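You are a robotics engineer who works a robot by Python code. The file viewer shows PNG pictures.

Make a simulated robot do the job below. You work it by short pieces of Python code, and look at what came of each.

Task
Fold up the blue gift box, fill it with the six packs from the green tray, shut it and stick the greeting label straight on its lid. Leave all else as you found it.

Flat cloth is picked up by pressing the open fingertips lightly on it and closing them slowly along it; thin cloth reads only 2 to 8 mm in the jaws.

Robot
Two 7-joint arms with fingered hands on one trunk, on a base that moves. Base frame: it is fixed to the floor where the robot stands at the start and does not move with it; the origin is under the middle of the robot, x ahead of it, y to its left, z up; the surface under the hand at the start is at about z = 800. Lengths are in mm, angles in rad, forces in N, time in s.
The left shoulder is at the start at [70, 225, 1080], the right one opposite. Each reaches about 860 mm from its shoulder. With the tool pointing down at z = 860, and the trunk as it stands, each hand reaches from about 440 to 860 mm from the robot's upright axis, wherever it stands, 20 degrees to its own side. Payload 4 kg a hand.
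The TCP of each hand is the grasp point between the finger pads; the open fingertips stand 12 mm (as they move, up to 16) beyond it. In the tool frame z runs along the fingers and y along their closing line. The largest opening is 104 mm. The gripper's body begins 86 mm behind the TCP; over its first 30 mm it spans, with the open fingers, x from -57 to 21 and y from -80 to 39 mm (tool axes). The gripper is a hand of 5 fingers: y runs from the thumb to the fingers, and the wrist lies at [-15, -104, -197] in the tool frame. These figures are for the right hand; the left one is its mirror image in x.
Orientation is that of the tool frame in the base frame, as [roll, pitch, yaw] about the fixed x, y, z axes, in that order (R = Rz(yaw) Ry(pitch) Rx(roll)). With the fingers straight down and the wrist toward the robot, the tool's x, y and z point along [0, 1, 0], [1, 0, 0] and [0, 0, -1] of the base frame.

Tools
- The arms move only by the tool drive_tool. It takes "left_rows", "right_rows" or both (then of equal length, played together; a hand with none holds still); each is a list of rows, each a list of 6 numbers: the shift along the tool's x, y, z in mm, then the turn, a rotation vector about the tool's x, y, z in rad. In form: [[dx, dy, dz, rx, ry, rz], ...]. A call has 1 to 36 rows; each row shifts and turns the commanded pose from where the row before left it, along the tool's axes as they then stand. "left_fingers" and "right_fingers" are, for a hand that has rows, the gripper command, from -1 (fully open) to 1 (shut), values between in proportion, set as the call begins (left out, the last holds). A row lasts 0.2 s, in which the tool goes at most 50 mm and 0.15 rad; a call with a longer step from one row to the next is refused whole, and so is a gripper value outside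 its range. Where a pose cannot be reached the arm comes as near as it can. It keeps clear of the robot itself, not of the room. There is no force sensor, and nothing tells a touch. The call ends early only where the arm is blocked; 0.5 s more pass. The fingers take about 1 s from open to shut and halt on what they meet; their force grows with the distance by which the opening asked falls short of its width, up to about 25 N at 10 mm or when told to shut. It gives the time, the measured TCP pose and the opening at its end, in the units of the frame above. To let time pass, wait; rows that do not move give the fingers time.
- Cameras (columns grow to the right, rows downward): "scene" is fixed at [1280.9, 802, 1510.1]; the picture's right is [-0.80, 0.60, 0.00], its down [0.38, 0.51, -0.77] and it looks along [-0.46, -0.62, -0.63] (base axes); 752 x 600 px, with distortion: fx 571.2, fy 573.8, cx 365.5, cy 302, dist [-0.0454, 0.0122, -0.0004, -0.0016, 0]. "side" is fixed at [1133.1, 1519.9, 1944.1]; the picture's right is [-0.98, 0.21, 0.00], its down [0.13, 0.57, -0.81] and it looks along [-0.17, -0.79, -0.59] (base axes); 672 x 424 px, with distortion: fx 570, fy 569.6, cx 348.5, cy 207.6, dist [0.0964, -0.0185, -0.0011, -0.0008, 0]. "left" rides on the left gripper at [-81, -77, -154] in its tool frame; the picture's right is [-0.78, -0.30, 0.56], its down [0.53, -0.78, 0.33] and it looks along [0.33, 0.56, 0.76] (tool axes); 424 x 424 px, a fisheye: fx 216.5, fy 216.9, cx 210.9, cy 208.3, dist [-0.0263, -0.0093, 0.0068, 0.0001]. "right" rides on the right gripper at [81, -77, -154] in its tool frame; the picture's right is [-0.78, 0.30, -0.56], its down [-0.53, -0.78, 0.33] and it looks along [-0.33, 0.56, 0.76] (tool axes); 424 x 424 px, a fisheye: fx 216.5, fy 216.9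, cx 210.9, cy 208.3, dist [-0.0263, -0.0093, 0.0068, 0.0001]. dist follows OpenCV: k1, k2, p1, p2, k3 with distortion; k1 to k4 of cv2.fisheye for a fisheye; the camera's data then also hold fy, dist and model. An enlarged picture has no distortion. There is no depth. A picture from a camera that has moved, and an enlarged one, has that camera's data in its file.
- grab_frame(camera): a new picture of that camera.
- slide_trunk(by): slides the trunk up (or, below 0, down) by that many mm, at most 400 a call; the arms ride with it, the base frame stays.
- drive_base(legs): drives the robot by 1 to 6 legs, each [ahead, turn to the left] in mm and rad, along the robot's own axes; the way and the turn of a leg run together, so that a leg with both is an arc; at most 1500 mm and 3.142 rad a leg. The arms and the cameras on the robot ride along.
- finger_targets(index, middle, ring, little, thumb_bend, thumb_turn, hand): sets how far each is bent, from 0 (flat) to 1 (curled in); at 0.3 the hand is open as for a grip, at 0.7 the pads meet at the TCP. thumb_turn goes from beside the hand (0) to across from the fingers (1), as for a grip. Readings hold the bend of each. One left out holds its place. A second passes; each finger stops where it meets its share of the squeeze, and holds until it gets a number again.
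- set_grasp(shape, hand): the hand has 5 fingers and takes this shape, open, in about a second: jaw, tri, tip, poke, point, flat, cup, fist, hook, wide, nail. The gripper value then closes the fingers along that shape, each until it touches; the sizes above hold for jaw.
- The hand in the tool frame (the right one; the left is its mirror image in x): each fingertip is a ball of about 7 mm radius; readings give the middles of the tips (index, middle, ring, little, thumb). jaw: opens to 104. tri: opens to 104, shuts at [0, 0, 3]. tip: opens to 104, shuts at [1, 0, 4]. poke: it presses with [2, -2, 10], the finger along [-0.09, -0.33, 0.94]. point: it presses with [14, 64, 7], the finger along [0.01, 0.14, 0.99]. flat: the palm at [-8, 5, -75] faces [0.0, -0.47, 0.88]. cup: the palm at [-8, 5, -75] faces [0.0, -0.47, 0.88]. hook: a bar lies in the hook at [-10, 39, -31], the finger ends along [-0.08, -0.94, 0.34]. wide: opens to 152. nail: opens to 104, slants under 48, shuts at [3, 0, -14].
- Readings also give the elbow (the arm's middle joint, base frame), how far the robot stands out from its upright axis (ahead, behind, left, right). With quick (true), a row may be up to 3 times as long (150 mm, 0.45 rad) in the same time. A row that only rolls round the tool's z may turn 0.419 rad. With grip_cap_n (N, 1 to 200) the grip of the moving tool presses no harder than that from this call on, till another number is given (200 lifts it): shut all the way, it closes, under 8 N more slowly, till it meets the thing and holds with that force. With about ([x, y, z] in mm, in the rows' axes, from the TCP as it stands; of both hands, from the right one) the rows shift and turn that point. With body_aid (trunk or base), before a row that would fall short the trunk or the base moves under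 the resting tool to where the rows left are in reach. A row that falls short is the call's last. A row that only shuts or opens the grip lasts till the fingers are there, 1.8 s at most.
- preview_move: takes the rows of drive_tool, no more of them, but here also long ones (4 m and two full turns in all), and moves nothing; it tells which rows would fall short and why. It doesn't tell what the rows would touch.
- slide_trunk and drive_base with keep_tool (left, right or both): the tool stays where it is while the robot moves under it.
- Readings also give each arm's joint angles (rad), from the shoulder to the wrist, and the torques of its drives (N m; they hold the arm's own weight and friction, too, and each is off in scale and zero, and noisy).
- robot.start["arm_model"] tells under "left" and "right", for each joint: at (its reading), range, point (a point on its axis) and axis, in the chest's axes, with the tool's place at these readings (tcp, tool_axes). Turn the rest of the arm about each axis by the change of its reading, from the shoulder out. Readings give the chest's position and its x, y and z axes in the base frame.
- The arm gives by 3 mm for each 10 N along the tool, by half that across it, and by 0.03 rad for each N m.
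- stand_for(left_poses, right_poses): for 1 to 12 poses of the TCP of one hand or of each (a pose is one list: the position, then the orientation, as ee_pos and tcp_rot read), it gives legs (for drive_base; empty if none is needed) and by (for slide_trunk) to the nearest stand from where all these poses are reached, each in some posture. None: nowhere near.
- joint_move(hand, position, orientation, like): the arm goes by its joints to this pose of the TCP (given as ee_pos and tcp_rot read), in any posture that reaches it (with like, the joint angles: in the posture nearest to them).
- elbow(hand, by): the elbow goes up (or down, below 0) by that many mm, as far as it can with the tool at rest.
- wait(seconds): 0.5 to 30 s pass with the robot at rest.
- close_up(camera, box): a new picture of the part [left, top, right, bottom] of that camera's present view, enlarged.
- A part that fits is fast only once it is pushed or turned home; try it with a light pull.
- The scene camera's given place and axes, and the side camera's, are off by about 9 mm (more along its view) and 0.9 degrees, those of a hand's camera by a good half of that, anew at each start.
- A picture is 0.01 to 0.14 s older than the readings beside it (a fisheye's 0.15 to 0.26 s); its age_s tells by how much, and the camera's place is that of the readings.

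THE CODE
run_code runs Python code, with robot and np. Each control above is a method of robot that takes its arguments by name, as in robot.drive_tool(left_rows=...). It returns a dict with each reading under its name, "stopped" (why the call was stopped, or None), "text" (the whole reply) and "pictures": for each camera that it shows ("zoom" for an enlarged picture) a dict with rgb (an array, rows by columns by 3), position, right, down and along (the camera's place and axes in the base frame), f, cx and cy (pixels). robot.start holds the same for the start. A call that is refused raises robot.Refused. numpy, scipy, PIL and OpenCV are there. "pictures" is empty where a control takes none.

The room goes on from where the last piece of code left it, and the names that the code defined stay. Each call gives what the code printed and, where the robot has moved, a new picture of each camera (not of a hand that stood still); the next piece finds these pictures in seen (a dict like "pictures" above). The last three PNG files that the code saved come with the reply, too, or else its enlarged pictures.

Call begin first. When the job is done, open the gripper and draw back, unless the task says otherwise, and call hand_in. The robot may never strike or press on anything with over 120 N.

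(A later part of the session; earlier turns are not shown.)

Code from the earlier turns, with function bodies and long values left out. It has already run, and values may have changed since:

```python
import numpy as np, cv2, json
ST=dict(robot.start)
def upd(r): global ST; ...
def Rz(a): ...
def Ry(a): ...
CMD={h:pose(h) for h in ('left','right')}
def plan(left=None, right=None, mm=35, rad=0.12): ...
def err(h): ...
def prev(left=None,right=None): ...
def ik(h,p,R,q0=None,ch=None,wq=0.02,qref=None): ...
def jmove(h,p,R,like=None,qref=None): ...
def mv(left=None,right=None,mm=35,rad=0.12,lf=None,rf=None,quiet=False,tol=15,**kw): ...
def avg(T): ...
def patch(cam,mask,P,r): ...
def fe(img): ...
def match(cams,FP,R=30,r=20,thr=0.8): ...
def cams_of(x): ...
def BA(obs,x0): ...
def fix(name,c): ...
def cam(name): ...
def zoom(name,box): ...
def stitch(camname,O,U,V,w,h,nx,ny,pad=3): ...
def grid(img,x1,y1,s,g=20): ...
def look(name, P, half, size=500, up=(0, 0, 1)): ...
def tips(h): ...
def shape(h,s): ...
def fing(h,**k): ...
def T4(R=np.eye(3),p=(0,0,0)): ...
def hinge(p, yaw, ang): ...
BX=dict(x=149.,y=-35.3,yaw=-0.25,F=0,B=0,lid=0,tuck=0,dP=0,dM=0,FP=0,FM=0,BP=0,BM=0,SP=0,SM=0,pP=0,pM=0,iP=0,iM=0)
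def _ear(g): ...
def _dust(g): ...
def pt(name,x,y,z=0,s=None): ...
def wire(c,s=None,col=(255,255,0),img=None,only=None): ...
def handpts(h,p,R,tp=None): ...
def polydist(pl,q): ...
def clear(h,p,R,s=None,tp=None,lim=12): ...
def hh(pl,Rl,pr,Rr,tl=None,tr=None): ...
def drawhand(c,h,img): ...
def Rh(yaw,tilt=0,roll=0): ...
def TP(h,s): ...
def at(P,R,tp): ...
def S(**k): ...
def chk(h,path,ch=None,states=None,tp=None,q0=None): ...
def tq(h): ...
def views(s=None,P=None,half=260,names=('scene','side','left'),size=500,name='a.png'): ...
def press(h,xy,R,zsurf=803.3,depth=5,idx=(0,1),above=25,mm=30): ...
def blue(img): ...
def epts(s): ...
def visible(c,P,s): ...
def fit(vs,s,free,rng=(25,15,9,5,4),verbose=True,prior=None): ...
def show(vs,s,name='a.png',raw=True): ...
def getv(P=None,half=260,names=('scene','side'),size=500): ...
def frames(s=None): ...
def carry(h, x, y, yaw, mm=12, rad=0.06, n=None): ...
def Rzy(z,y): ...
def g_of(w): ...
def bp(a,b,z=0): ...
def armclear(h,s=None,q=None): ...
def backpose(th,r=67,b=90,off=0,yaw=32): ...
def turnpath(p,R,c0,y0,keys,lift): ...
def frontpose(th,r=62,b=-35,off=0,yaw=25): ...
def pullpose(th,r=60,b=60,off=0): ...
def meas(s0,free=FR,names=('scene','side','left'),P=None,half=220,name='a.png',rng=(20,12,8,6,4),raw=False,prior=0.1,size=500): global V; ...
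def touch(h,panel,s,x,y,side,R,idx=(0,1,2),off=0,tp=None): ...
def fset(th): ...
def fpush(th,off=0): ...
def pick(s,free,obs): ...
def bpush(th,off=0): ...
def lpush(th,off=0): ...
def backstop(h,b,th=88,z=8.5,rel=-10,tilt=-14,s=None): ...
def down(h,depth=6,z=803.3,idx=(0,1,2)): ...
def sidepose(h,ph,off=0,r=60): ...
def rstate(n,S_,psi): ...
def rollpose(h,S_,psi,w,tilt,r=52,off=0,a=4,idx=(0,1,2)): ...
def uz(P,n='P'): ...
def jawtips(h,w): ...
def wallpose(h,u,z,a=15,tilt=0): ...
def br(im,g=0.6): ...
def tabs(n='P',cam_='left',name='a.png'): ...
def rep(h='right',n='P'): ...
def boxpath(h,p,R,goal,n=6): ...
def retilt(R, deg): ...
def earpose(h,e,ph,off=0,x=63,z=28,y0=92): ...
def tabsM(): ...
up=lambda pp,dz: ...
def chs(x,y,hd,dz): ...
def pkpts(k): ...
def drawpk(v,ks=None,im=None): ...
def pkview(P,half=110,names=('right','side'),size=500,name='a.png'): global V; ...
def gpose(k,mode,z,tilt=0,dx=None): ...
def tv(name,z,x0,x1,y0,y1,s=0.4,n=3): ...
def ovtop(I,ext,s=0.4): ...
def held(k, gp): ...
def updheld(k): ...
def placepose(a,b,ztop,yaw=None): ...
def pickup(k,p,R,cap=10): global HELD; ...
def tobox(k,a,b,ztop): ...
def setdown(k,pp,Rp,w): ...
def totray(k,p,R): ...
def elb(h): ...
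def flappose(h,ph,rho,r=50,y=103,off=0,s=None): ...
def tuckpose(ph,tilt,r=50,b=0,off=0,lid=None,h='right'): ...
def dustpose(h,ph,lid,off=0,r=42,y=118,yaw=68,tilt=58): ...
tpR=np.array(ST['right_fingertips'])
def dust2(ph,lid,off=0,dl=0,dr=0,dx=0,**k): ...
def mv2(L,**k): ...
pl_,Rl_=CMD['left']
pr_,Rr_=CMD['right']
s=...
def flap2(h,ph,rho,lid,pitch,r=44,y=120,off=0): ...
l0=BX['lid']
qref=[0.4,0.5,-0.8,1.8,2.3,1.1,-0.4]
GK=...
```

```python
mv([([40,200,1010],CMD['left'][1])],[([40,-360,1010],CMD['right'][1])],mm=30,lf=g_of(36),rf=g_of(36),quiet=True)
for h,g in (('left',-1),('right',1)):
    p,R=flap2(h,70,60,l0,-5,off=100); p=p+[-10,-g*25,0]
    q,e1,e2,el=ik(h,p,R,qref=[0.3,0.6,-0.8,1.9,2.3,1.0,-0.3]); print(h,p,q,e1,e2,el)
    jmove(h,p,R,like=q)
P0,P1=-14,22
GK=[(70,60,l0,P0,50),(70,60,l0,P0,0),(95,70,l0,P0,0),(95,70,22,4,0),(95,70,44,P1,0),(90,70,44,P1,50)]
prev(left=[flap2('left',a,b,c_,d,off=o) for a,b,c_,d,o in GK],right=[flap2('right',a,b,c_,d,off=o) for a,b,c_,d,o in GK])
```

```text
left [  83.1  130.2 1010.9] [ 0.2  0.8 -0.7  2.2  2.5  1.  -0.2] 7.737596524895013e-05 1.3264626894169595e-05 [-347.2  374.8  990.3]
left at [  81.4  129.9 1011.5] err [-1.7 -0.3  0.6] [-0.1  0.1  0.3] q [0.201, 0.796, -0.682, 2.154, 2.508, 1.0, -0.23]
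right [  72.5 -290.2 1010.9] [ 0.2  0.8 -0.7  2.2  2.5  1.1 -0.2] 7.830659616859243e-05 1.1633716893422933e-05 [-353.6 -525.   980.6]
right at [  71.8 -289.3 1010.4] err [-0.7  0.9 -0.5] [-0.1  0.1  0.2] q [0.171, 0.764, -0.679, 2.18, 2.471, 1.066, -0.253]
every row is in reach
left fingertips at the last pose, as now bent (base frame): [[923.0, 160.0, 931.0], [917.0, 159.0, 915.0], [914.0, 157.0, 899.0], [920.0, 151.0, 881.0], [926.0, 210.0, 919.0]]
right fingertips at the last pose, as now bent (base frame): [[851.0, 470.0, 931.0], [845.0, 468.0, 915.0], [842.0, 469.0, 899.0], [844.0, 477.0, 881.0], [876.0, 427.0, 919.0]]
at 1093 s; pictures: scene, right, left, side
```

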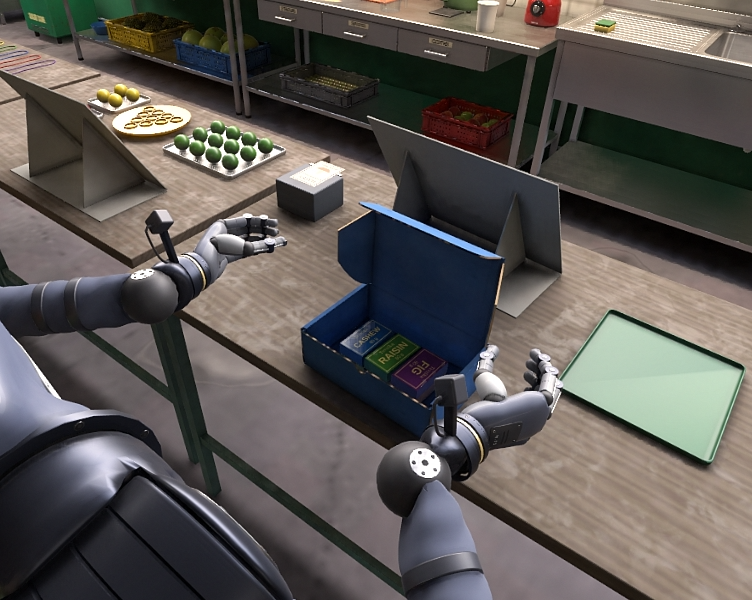

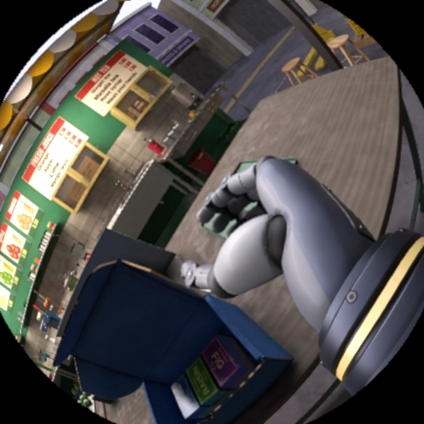

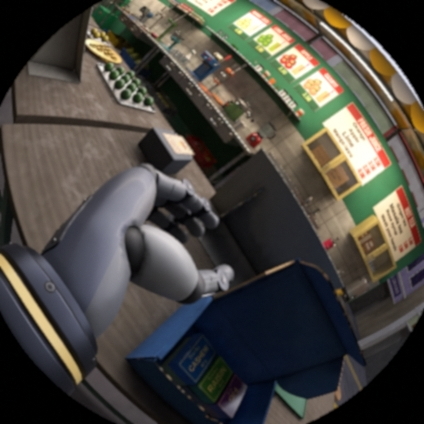

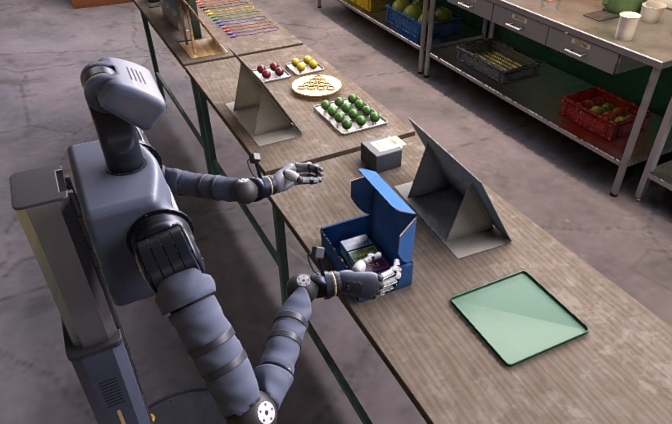

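```python
def fl2(a,b,c_,d,o=0,dx=0,**k):
    L=flap2('left',a,b,c_,d,off=o,**k); R_=flap2('right',a,b,c_,d,off=o,**k); return (L[0]+[dx,0,0],L[1]),(R_[0]+[dx,0,0],R_[1])
mv2([fl2(70,60,l0,P0,50)],mm=20,quiet=True); mv2([fl2(70,60,l0,P0,0)],mm=10,quiet=True)
mv2([fl2(70,60,l0,P0,0)]*5,lf=1,rf=1,grip_cap_n=12,quiet=True)
mv2([fl2(82,65,l0,P0),fl2(97,70,l0,P0),fl2(97,70,10,-6),fl2(97,70,21,3)],mm=5,rad=0.05)
s=meas(S(dP=93,dM=93,lid=20),['x','y','yaw','lid','dP','dM'],names=('scene','side','left','right'),P=list(bp(-30,0,130)),half=190,size=450,raw=False)
print(ST['left_joint angles'],ST['right_joint angles'])
```

```text
left at [132.1  36.9 981.8] err [0.5 3.6 2.4] [-0.1 -0.3  0.8] open 0.6
right at [ 123.3 -198.3  982.5] err [-1.7 -2.7  3.1] [-0.3 -0.5 -0.9] open 0.0
{'x': 128.5, 'y': -81.3, 'yaw': -181.6, 'lid': 19.6, 'dP': 92.5, 'dM': 94.5} n 1209 med 0.82
[0.4, 0.382, -0.937, 1.751, 2.1, 1.22, -0.079] [0.382, 0.354, -0.932, 1.754, 2.066, 1.276, -0.096]
at 1103 s; pictures: scene, right, left, side, a.png
```

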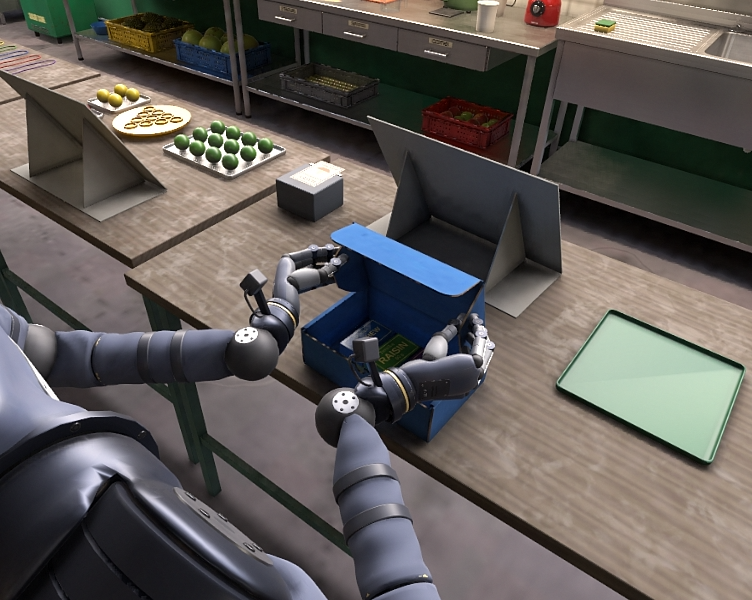

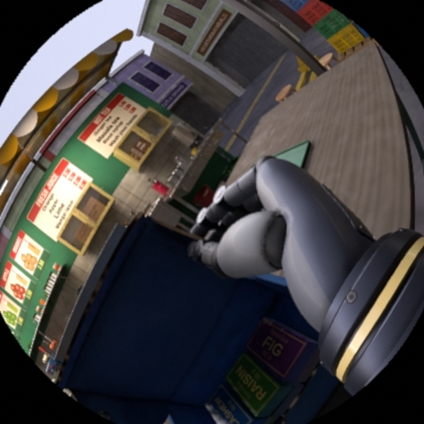

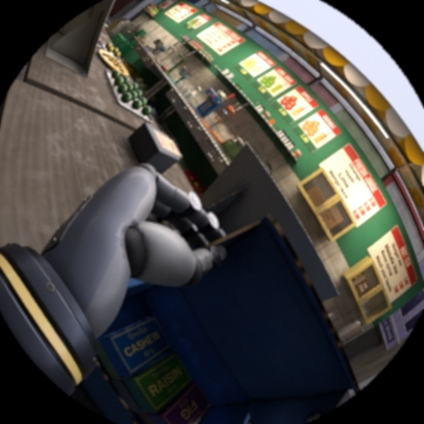

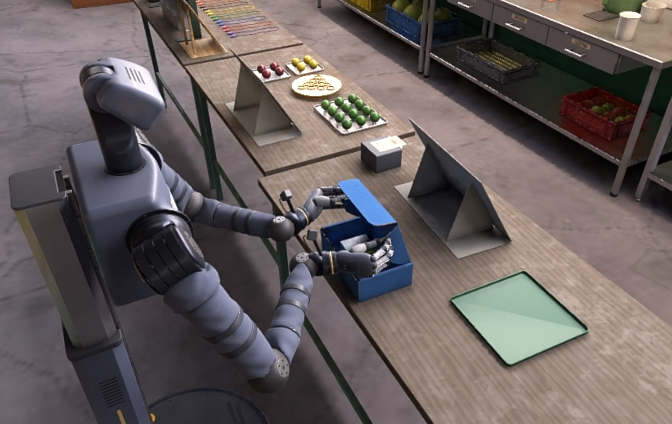

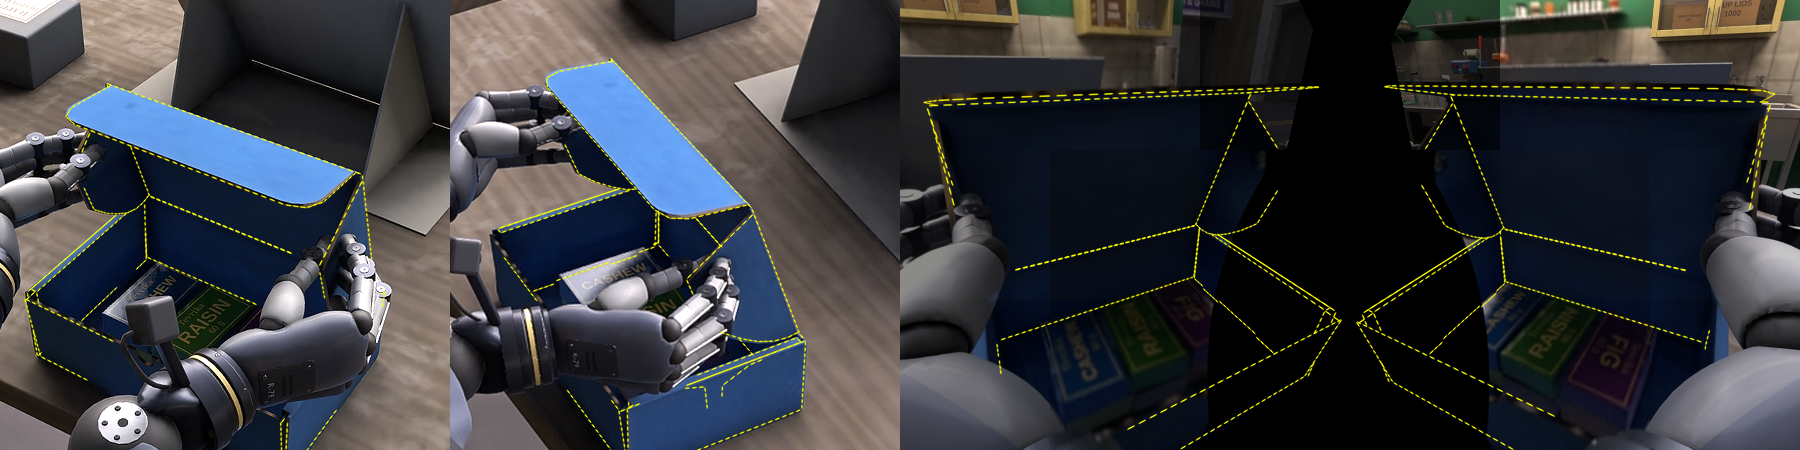

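```python
mv2([fl2(99,71,34,14)],mm=4,rad=0.04)
if max(np.linalg.norm(err(h)[0]) for h in ('left','right'))<8:
    mv2([fl2(99,71,47,24)],mm=4,rad=0.04)
s=meas(S(dP=94,dM=95,lid=44),['x','y','yaw','lid','dP','dM','B'],names=('scene','side','left','right'),P=list(bp(-20,0,110)),half=180,size=450,raw=True)
print(tips('left'),tips('right'))
```

```text
left at [112.5  35.1 961.2] err [0.7 2.8 3.1] [ 0.  -0.6  0.6] open 1.0
right at [ 103.6 -197.4  960.3] err [-1.7 -4.   2.2] [ 0.  -0.4 -0.5] open 0.0
left at [ 95.5  36.3 935.5] err [-1.6  3.6  2.6] [ 0.1 -0.7  0.8] open 0.3
right at [  88.8 -197.7  933.9] err [-1.9 -4.6  1. ] [ 0.  -0.7 -0.7] open 0.0
{'x': 130.2, 'y': -82.3, 'yaw': -181.6, 'lid': 44.4, 'dP': 90.9, 'dM': 106.7, 'B': 90.1} n 954 med 0.86
[[ 99.   41.8 943.4]
 [105.8  43.2 928.7]
 [109.4  42.8 911.4]
 [104.3  43.6 893. ]
 [ 95.4  29.  936.8]] [[  91.9 -203.7  943. ]
 [  99.5 -203.8  924.8]
 [ 101.7 -204.1  909.2]
 [  97.  -207.1  892.4]
 [  89.7 -190.   934.6]]
at 1107 s; pictures: scene, right, left, side, a.png
```

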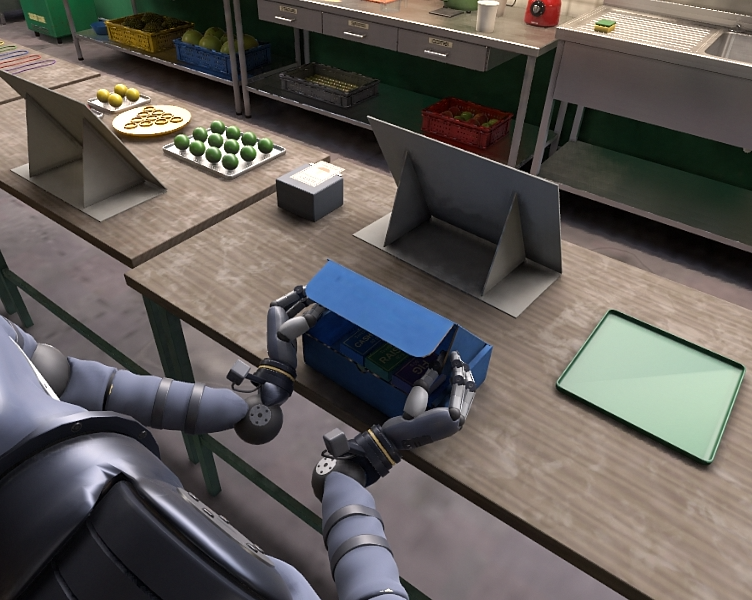

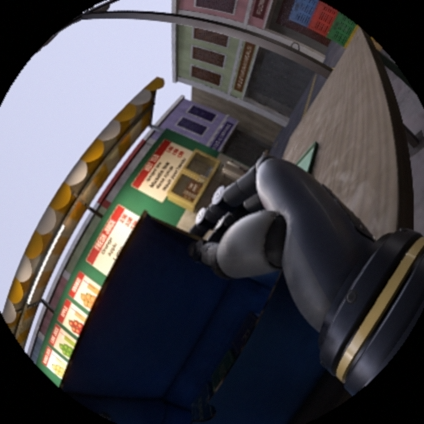

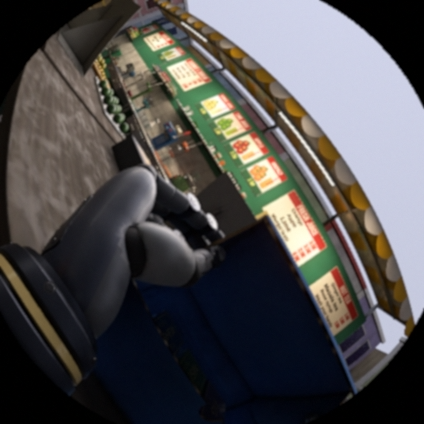

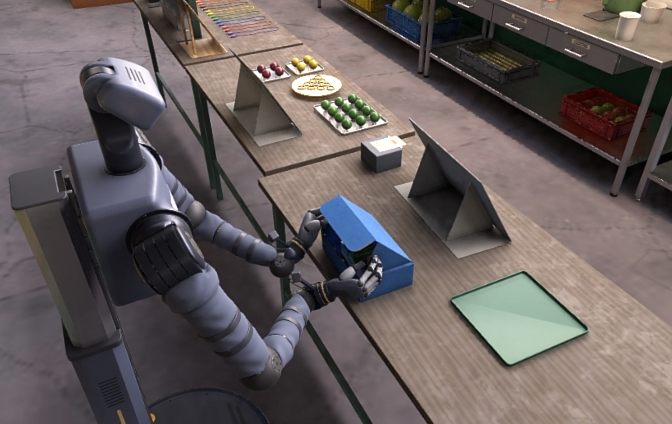

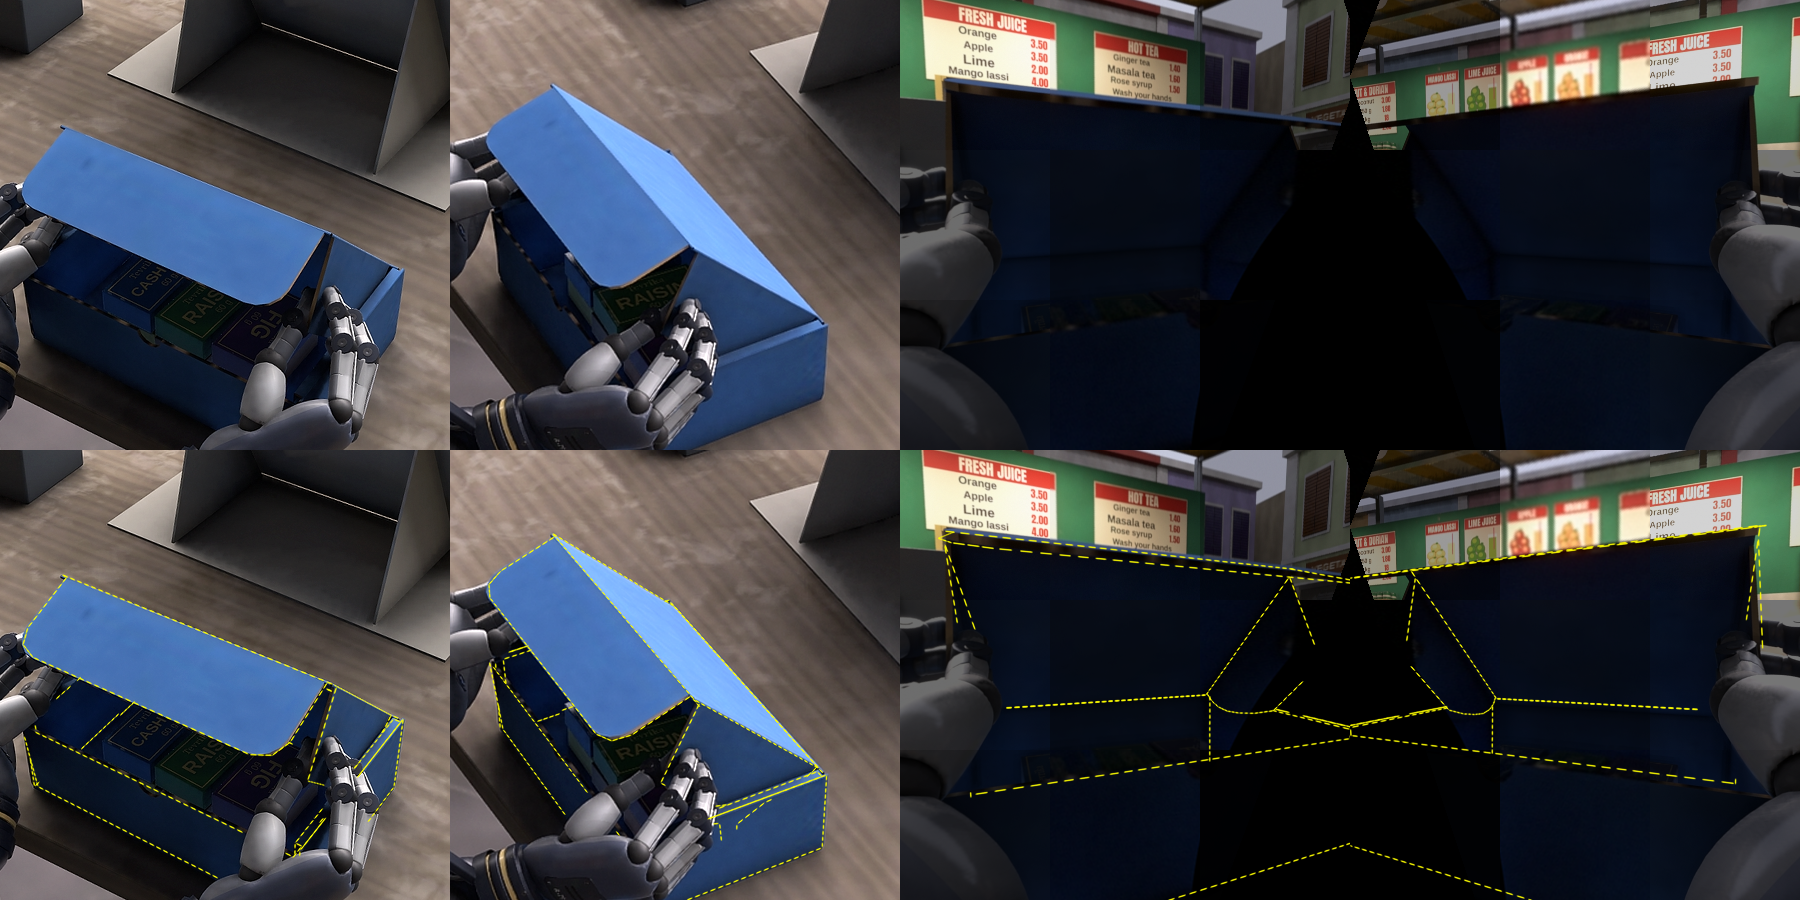

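```python
BX.update({k:s[k] for k in ('x','y','yaw','lid')}); BX.update(B=89.5,lid=45,dP=93,dM=91)
p,R=CMD['left']
mv(left=[(p+[0,3,2],R)]*3,lf=g_of(26),quiet=True)
Wl=[(p+[-50,18,3],R),(p+[-70,80,30],R),([40,150,1030],Rh(-55,40))]
print([c_ for c_ in (clear('left',*x,tp=jawtips('left',26),lim=8) for x in plan(left=Wl,mm=15)['left']) if c_])
mv(left=Wl[:1],mm=10,quiet=True); mv(left=Wl[1:],mm=25); print(ST['left_joint angles'])
shape('left','poke'); upd(robot.wait(seconds=1)); tpL=np.array(ST['left_fingertips'])
s=meas(S(),['x','y','yaw','lid','dM','tuck'],names=('scene','side','left'),P=list(bp(-20,0,110)),half=180,size=500,raw=True)
```

```text
[{'dM': 'th:8'}]
left at [  40.9  150.4 1032.2] err [0.9 0.4 2.2] [ 0.4 -0.1  0.2] open 26.3
[1.236, 1.382, -1.527, 1.906, -0.166, 0.4, 1.478]
{'x': 131.4, 'y': -77.6, 'yaw': -181.0, 'lid': 45.9, 'dM': -269.9, 'tuck': 64.0} n 1051 med 0.77
at 1117 s; pictures: scene, left, side, a.png
```

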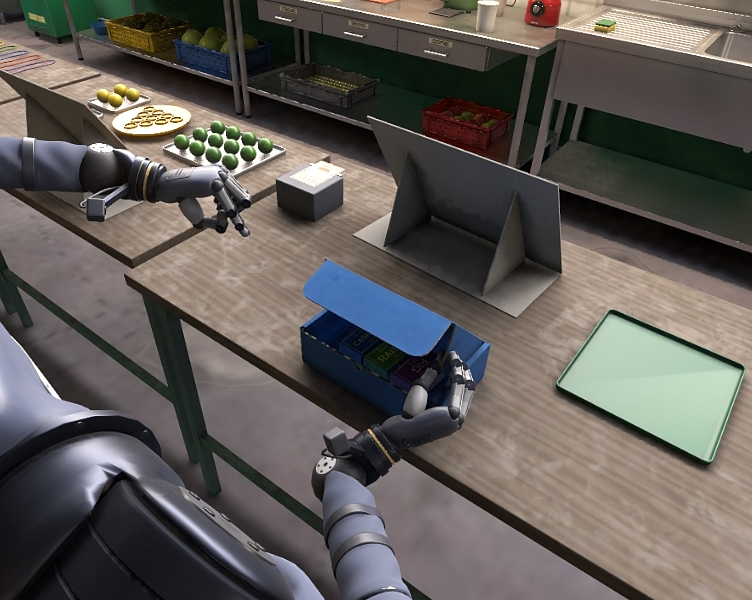

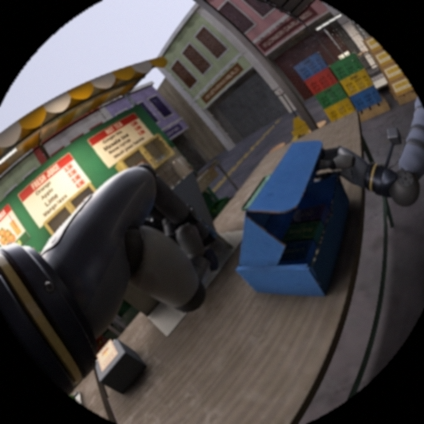

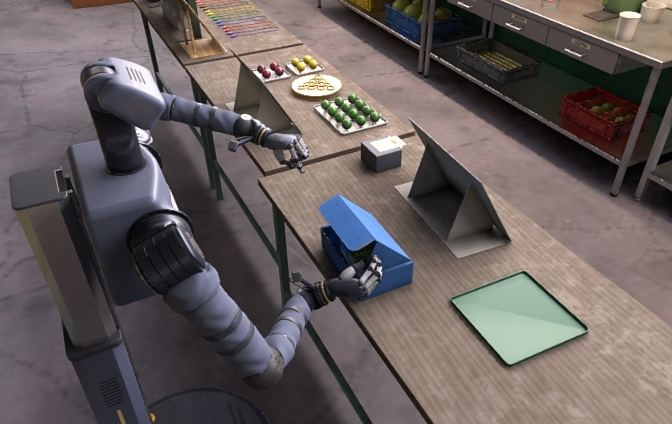

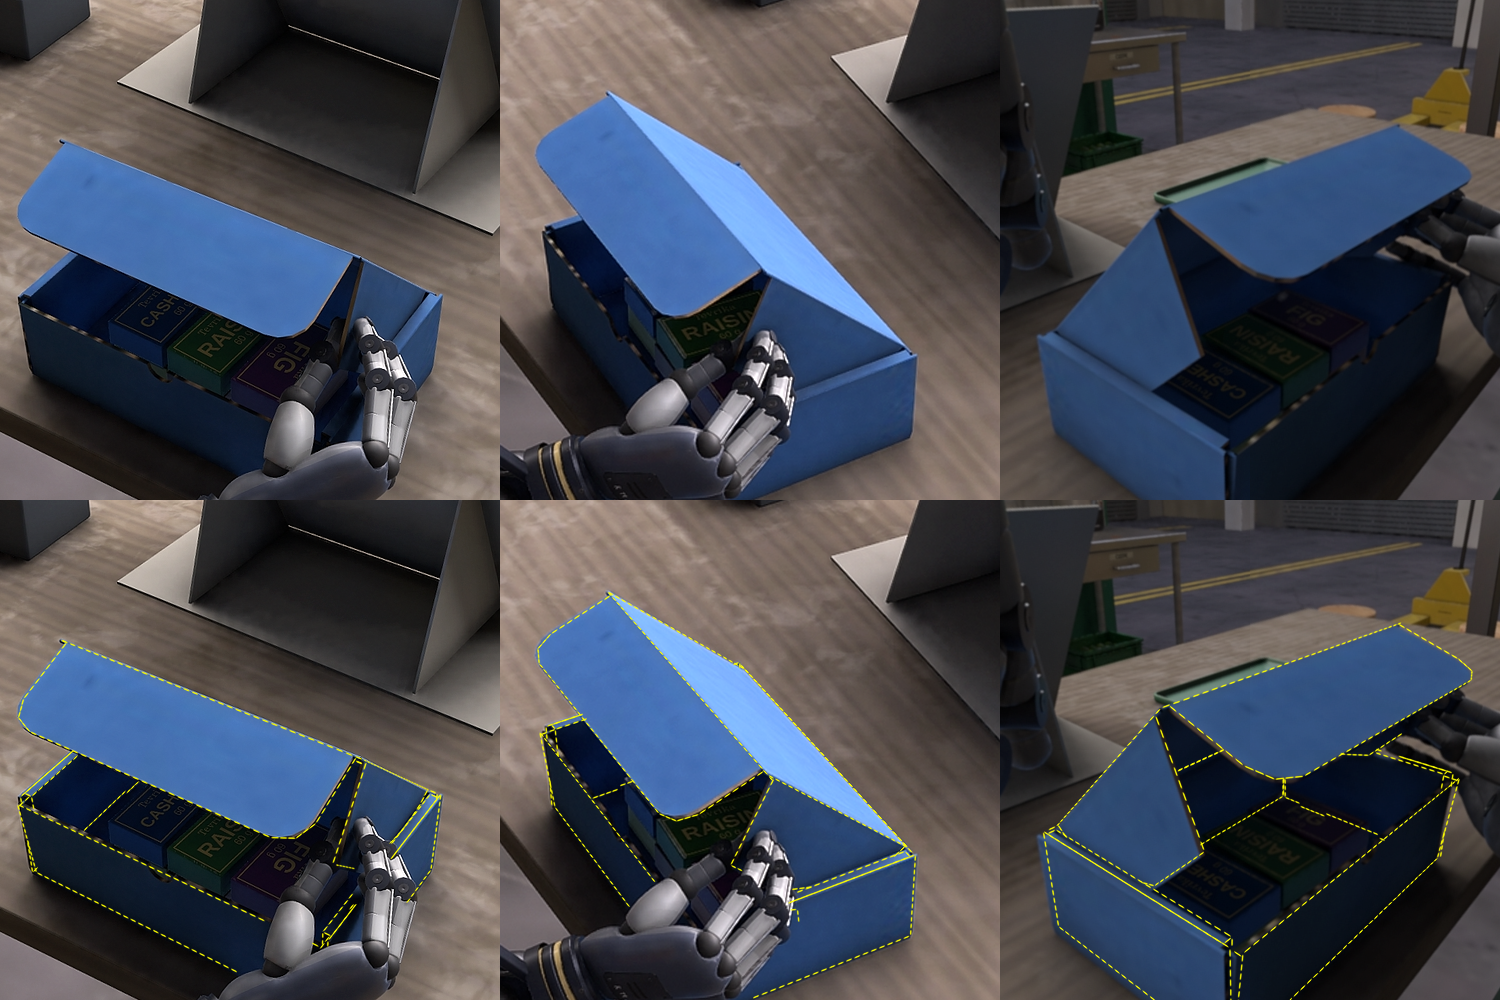

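```python
BX.update({k:s[k] for k in ('x','y','yaw','lid','tuck')}); BX.update(dM=90,dP=90)
def lidpose(lid,x=75,b=-5,off=0,h='left',yaw=-62,tilt=19):
    return touch(h,'lid',S(lid=lid),x,-b,-1,Rh(BX['yaw']+180+yaw,tilt),idx=(0,),off=off,tp=tpL if h=='left' else tpR)
p,R=lidpose(BX['lid'],off=15)
Wl=[([120,20,1050],R),(p+[0,0,60],R),(p,R)]
print([c_ for c_ in (clear('left',*x,lim=14) for x in plan(left=Wl,mm=20)['left']) if c_], clear('left',*lidpose(46),lim=20),clear('left',*lidpose(90),S(lid=90),lim=20))
mv(left=Wl,mm=25,quiet=True); mv(left=[lidpose(BX['lid'],off=0)],mm=4)
p,R=CMD['right']
mv(right=[(p+[0,-4,2],R)]*3,rf=g_of(26),quiet=True)
Wr=[(p+[-50,-20,3],R),(p+[-85,-60,15],R)]
mv(right=Wr[:1],mm=10,quiet=True); mv(right=Wr[1:],mm=25); print(ST['right_joint angles'])
s=meas(S(),['x','y','yaw','lid','tuck','F'],names=('scene','side','right'),P=list(bp(0,0,110)),half=180,size=500)
```

```text
[] {'lid': 'f0:-0', 'tuck': 'th:18'} {'lid': 'f0:-0'}
left at [168.3 -71.9 943.2] err [0.7 0.8 0.4] [ 0.2 -0.2 -0. ] open 0.0
right at [   2.9 -252.3  947.8] err [-2.8  0.8 -0.1] [-0.1  0.1 -0. ] open 25.9
[0.169, 0.55, -1.079, 1.733, 1.553, 1.492, 0.424]
{'x': 129.9, 'y': -79.0, 'yaw': -180.8, 'lid': 42.3, 'tuck': 64.5, 'F': 86.1} n 1146 med 0.85
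at 1126 s; pictures: scene, right, left, side, a.png
```

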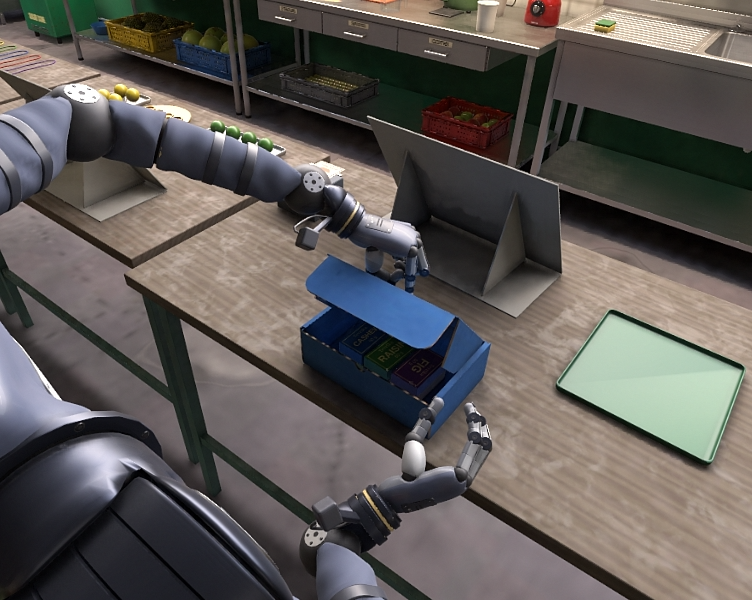

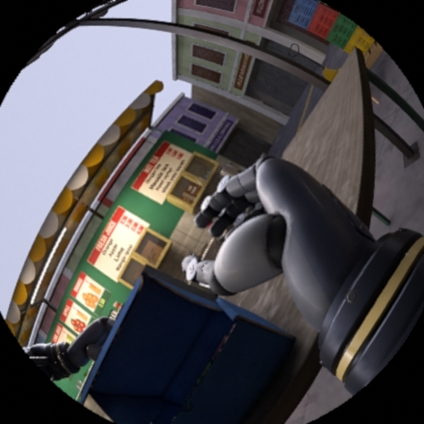

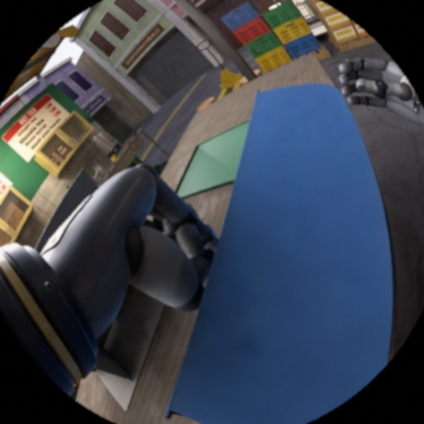

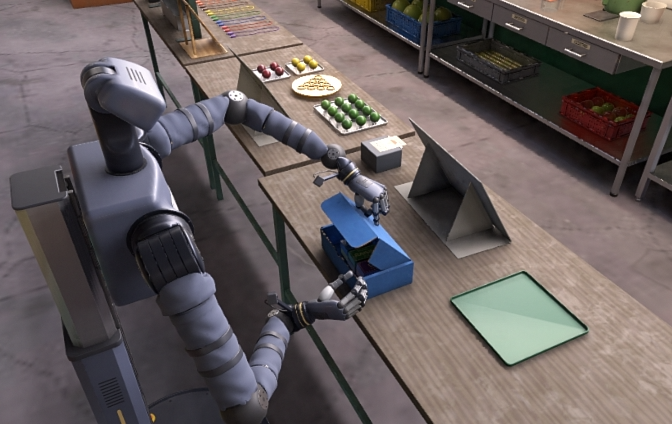

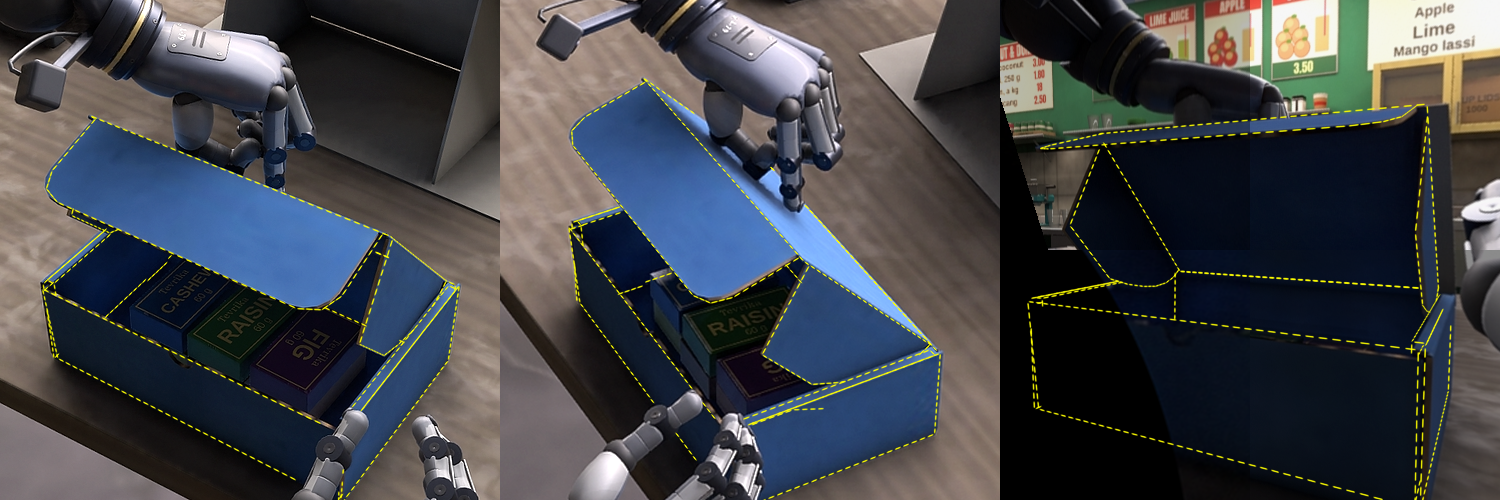

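```python
BX.update({k:s[k] for k in ('x','y','yaw','lid','tuck','F')})
mv(right=[([-40,-220,990],Rh(20,72))],mm=25); print(ST['right_joint angles'])
shape('right','poke'); upd(robot.wait(seconds=1.2)); tpR=np.array(ST['right_fingertips'])
mv(left=[lidpose(l) for l in (50,55,61)],mm=3)
s=meas(S(lid=58),['x','y','yaw','lid','tuck','F'],names=('scene','side','right'),P=list(bp(0,0,100)),half=180,size=500)
BX.update({k:s[k] for k in ('x','y','yaw','lid','tuck','F')})
def tkpose(ph,lid,off=0,r=42,b=0,tilt=72,yaw=15):
    return touch('right','tuck',S(tuck=ph,lid=lid),r,-b,-1,Rh(BX['yaw']+180+yaw,tilt),idx=(0,),off=off,tp=tpR)
L0=BX['lid']
KK=[(65,L0,25),(65,L0,0),(85,L0,0),(104,L0,0),(104,65,0),(102,71,0)]
chk('right',[tkpose(*k) for k in KK],states=[S(tuck=a,lid=b) for a,b,_ in KK],tp=tpR,q0=np.array(ST['right_joint angles']))
for a,b,_ in KK: print(a,b,'tip a,z',uz(pt('tuck',72,0,0,S(tuck=a,lid=b)))[0][[0,2]])
print('F top',uz(pt('F',77.5,0,1.35)))
```

```text
right at [ -40.8 -220.5  989.3] err [-0.8 -0.5 -0.7] [-0.   0.2  0.4] open 25.9
[0.204, 1.044, -1.152, 2.232, 1.55, 0.984, -1.009]
left at [152.9 -70.9 930.4] err [0.5 2.7 1.9] [ 0.2 -0.2 -0.3] open 0.0
{'x': 128.3, 'y': -78.5, 'yaw': -180.6, 'lid': 56.2, 'tuck': 63.4, 'F': 86.8} n 1255 med 0.73
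0 p [ 26. -80. 981.] q [-0.25, -0.14, -0.4, 1.95, 0.22, 0.15, -0.46] e 0 0 elb [-475. -250.  900.] {}
1 p [ 38. -80. 959.] q [-0.2, -0.11, -0.4, 1.86, 0.26, 0.21, -0.47] e 0 0 elb [-461. -258.  896.] {'tuck': 'f0:-0'}
2 p [ 46. -81. 946.] q [-0.18, -0.1, -0.4, 1.8, 0.29, 0.25, -0.48] e 0 0 elb [-452. -263.  894.] {'tuck': 'f0:0'}
3 p [ 56. -81. 937.] q [-0.14, -0.09, -0.4, 1.75, 0.31, 0.28, -0.47] e 0 0 elb [-441. -267.  893.] {'tuck': 'f0:-0'}
4 p [ 50. -81. 913.] q [-0.14, -0.05, -0.43, 1.69, 0.34, 0.36, -0.48] e 0 0 elb [-442. -277.  892.] {'tuck': 'f0:-0'}
5 p [ 46. -81. 896.] q [-0.14, -0.03, -0.45, 1.64, 0.36, 0.42, -0.48] e 0 0 elb [-441. -283.  891.] {'F': 'f0:6', 'tuck': 'f0:0'}
65 56.18754594862063 tip a,z [111.1 131.4]
65 56.18754594862063 tip a,z [111.1 131.4]
85 56.18754594862063 tip a,z [ 94.8 112.4]
104 56.18754594862063 tip a,z [ 74.1 100.6]
104 65 tip a,z [75.7 76.4]
102 71 tip a,z [77.1 60.2]
F top [[ 84.4 128.5  77.5]]
at 1134 s; pictures: scene, right, left, side, a.png
```

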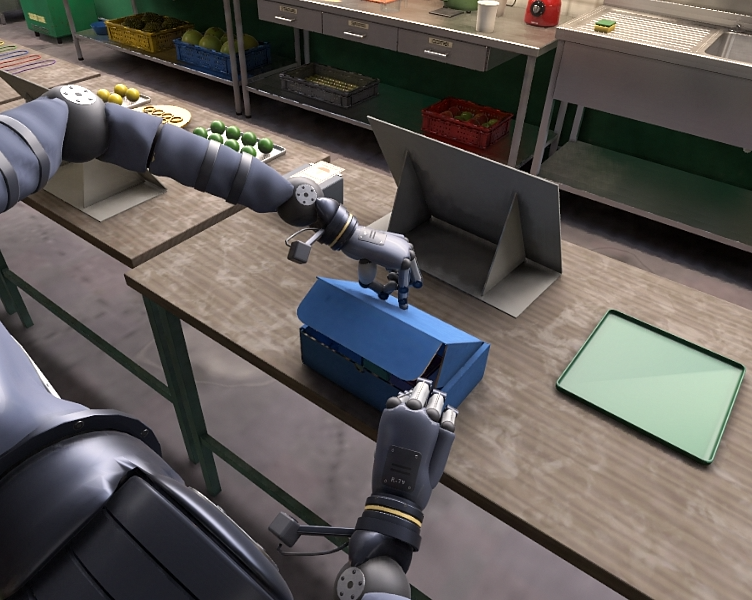

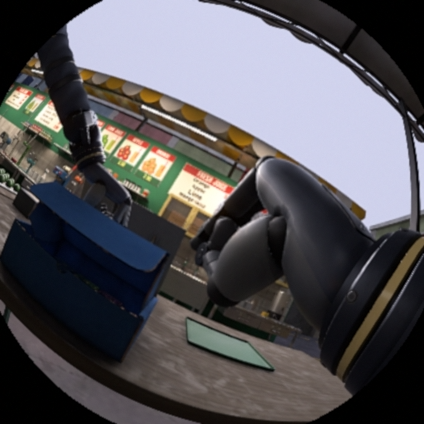

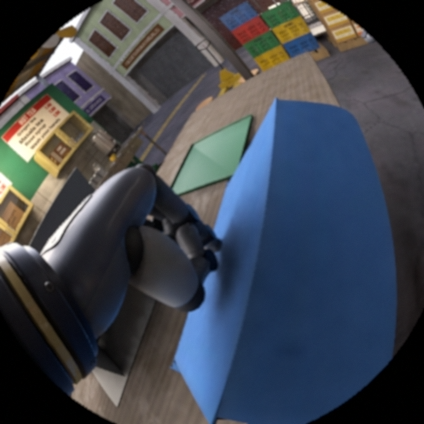

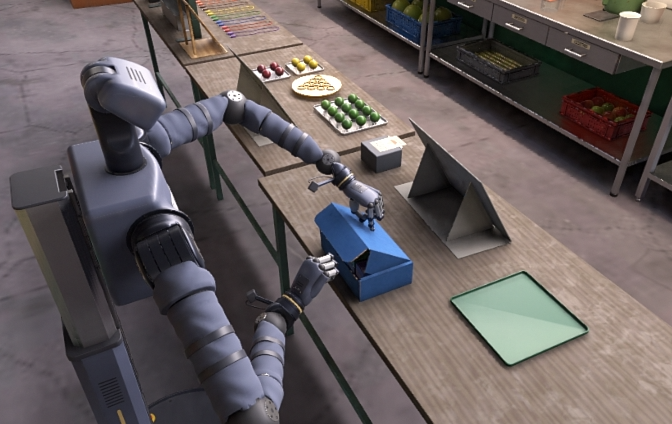

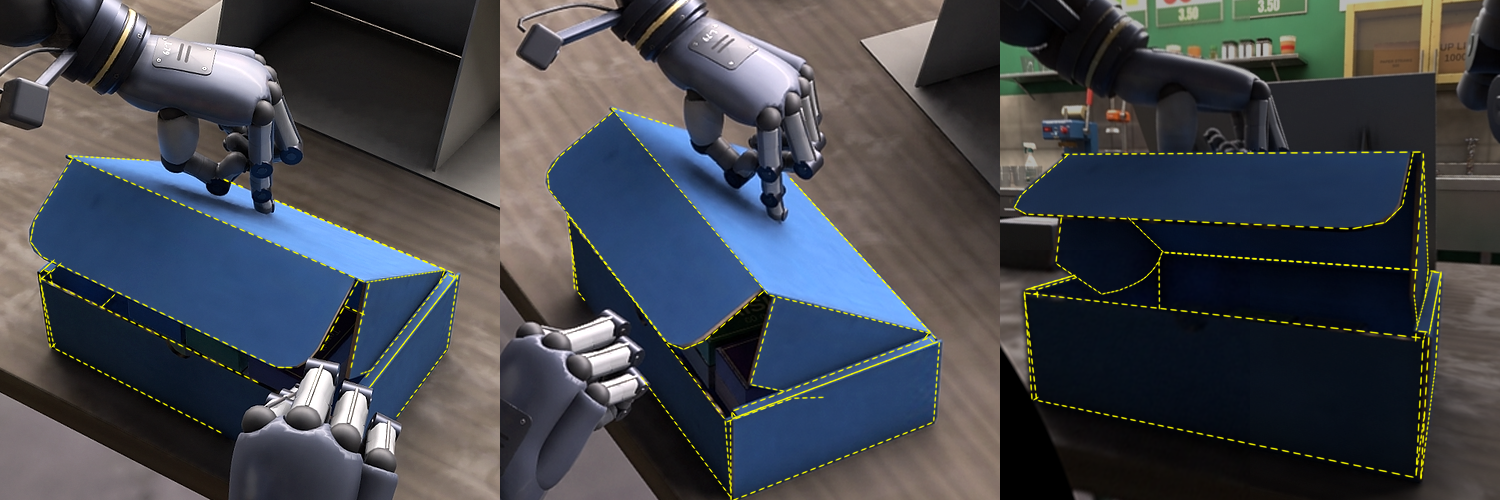

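```python
mv(right=[tkpose(64,L0,25)],mm=25,quiet=True)
mv(right=[tkpose(64,L0,2),tkpose(78,L0),tkpose(92,L0),tkpose(102,L0)],mm=4)
s=meas(S(tuck=97),['x','y','yaw','lid','tuck'],names=('scene','side','left'),P=list(bp(10,0,100)),half=170,size=500)
print('tip',(pt('tuck',72,0,0,s)-frames(s)['base'][:3,3])@frames(s)['base'][:3,:3],ST['right_joint angles'],err('left'))
```

```text
right at [ 51.6 -80.6 938.2] err [-3.4 -0.   0.6] [-0.2  0.   0.4] open 0.0
{'x': 130.9, 'y': -78.9, 'yaw': -180.5, 'lid': 57.0, 'tuck': 93.8} n 965 med 0.71
tip [ 86.1  -0.  103.7] [0.37, 0.438, -1.189, 1.768, 1.62, 0.951, -1.246] (array([0.6, 1. , 1.7]), array([ 0.1, -0.4, -0.2]))
at 1139 s; pictures: scene, right, side, a.png
```

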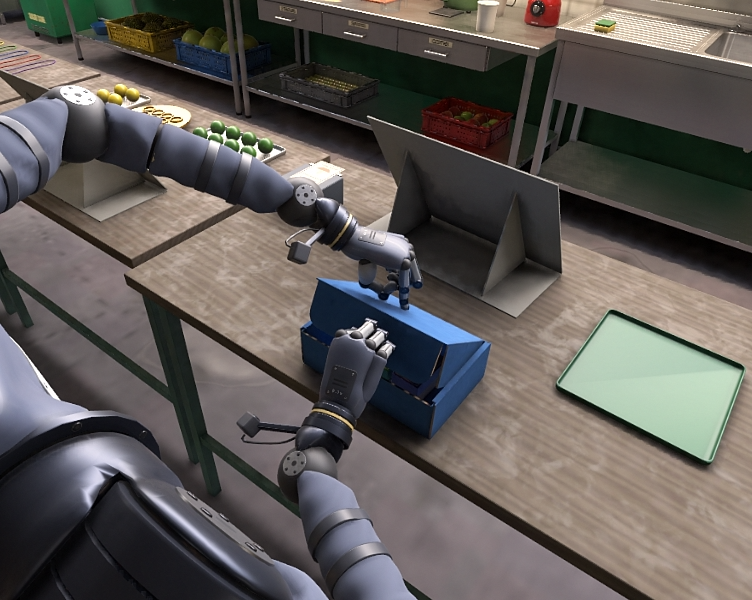

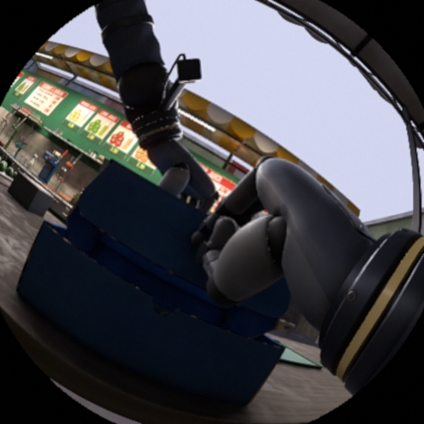

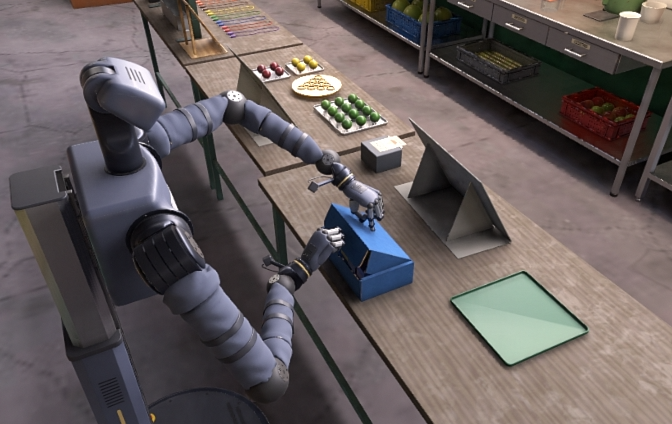

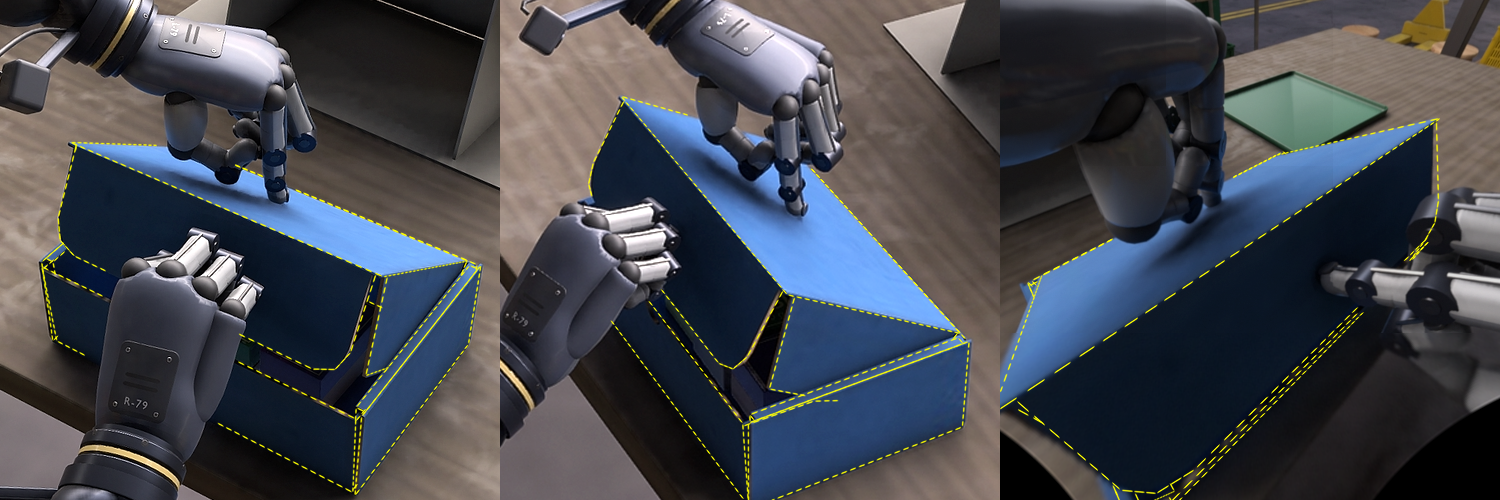

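```python
BX.update({k:s[k] for k in ('x','y','yaw','lid')})
mv(left=[lidpose(62),lidpose(65.5)],right=[tkpose(106,58),tkpose(108,61.5)],mm=3)
s=meas(S(tuck=103,lid=61.5),['x','y','yaw','lid','tuck'],names=('scene','side','left'),P=list(bp(20,0,90)),half=160,size=500)
print('tip',(pt('tuck',72,0,0,s)-frames(s)['base'][:3,3])@frames(s)['base'][:3,:3])
```

```text
left at [149.7 -72.1 924.5] err [-0.4  1.2  0.9] [ 0.2 -0.4  0.1] open 0.0
right at [ 55.1 -82.  920.6] err [-2.3 -0.8 -0.5] [-0.2  0.   0.1] open 0.0
{'x': 134.4, 'y': -78.5, 'yaw': -180.0, 'lid': 63.3, 'tuck': 95.6} n 929 med 0.98
tip [85.7 -0.  84.1]
at 1141 s; pictures: scene, right, left, side, a.png
```

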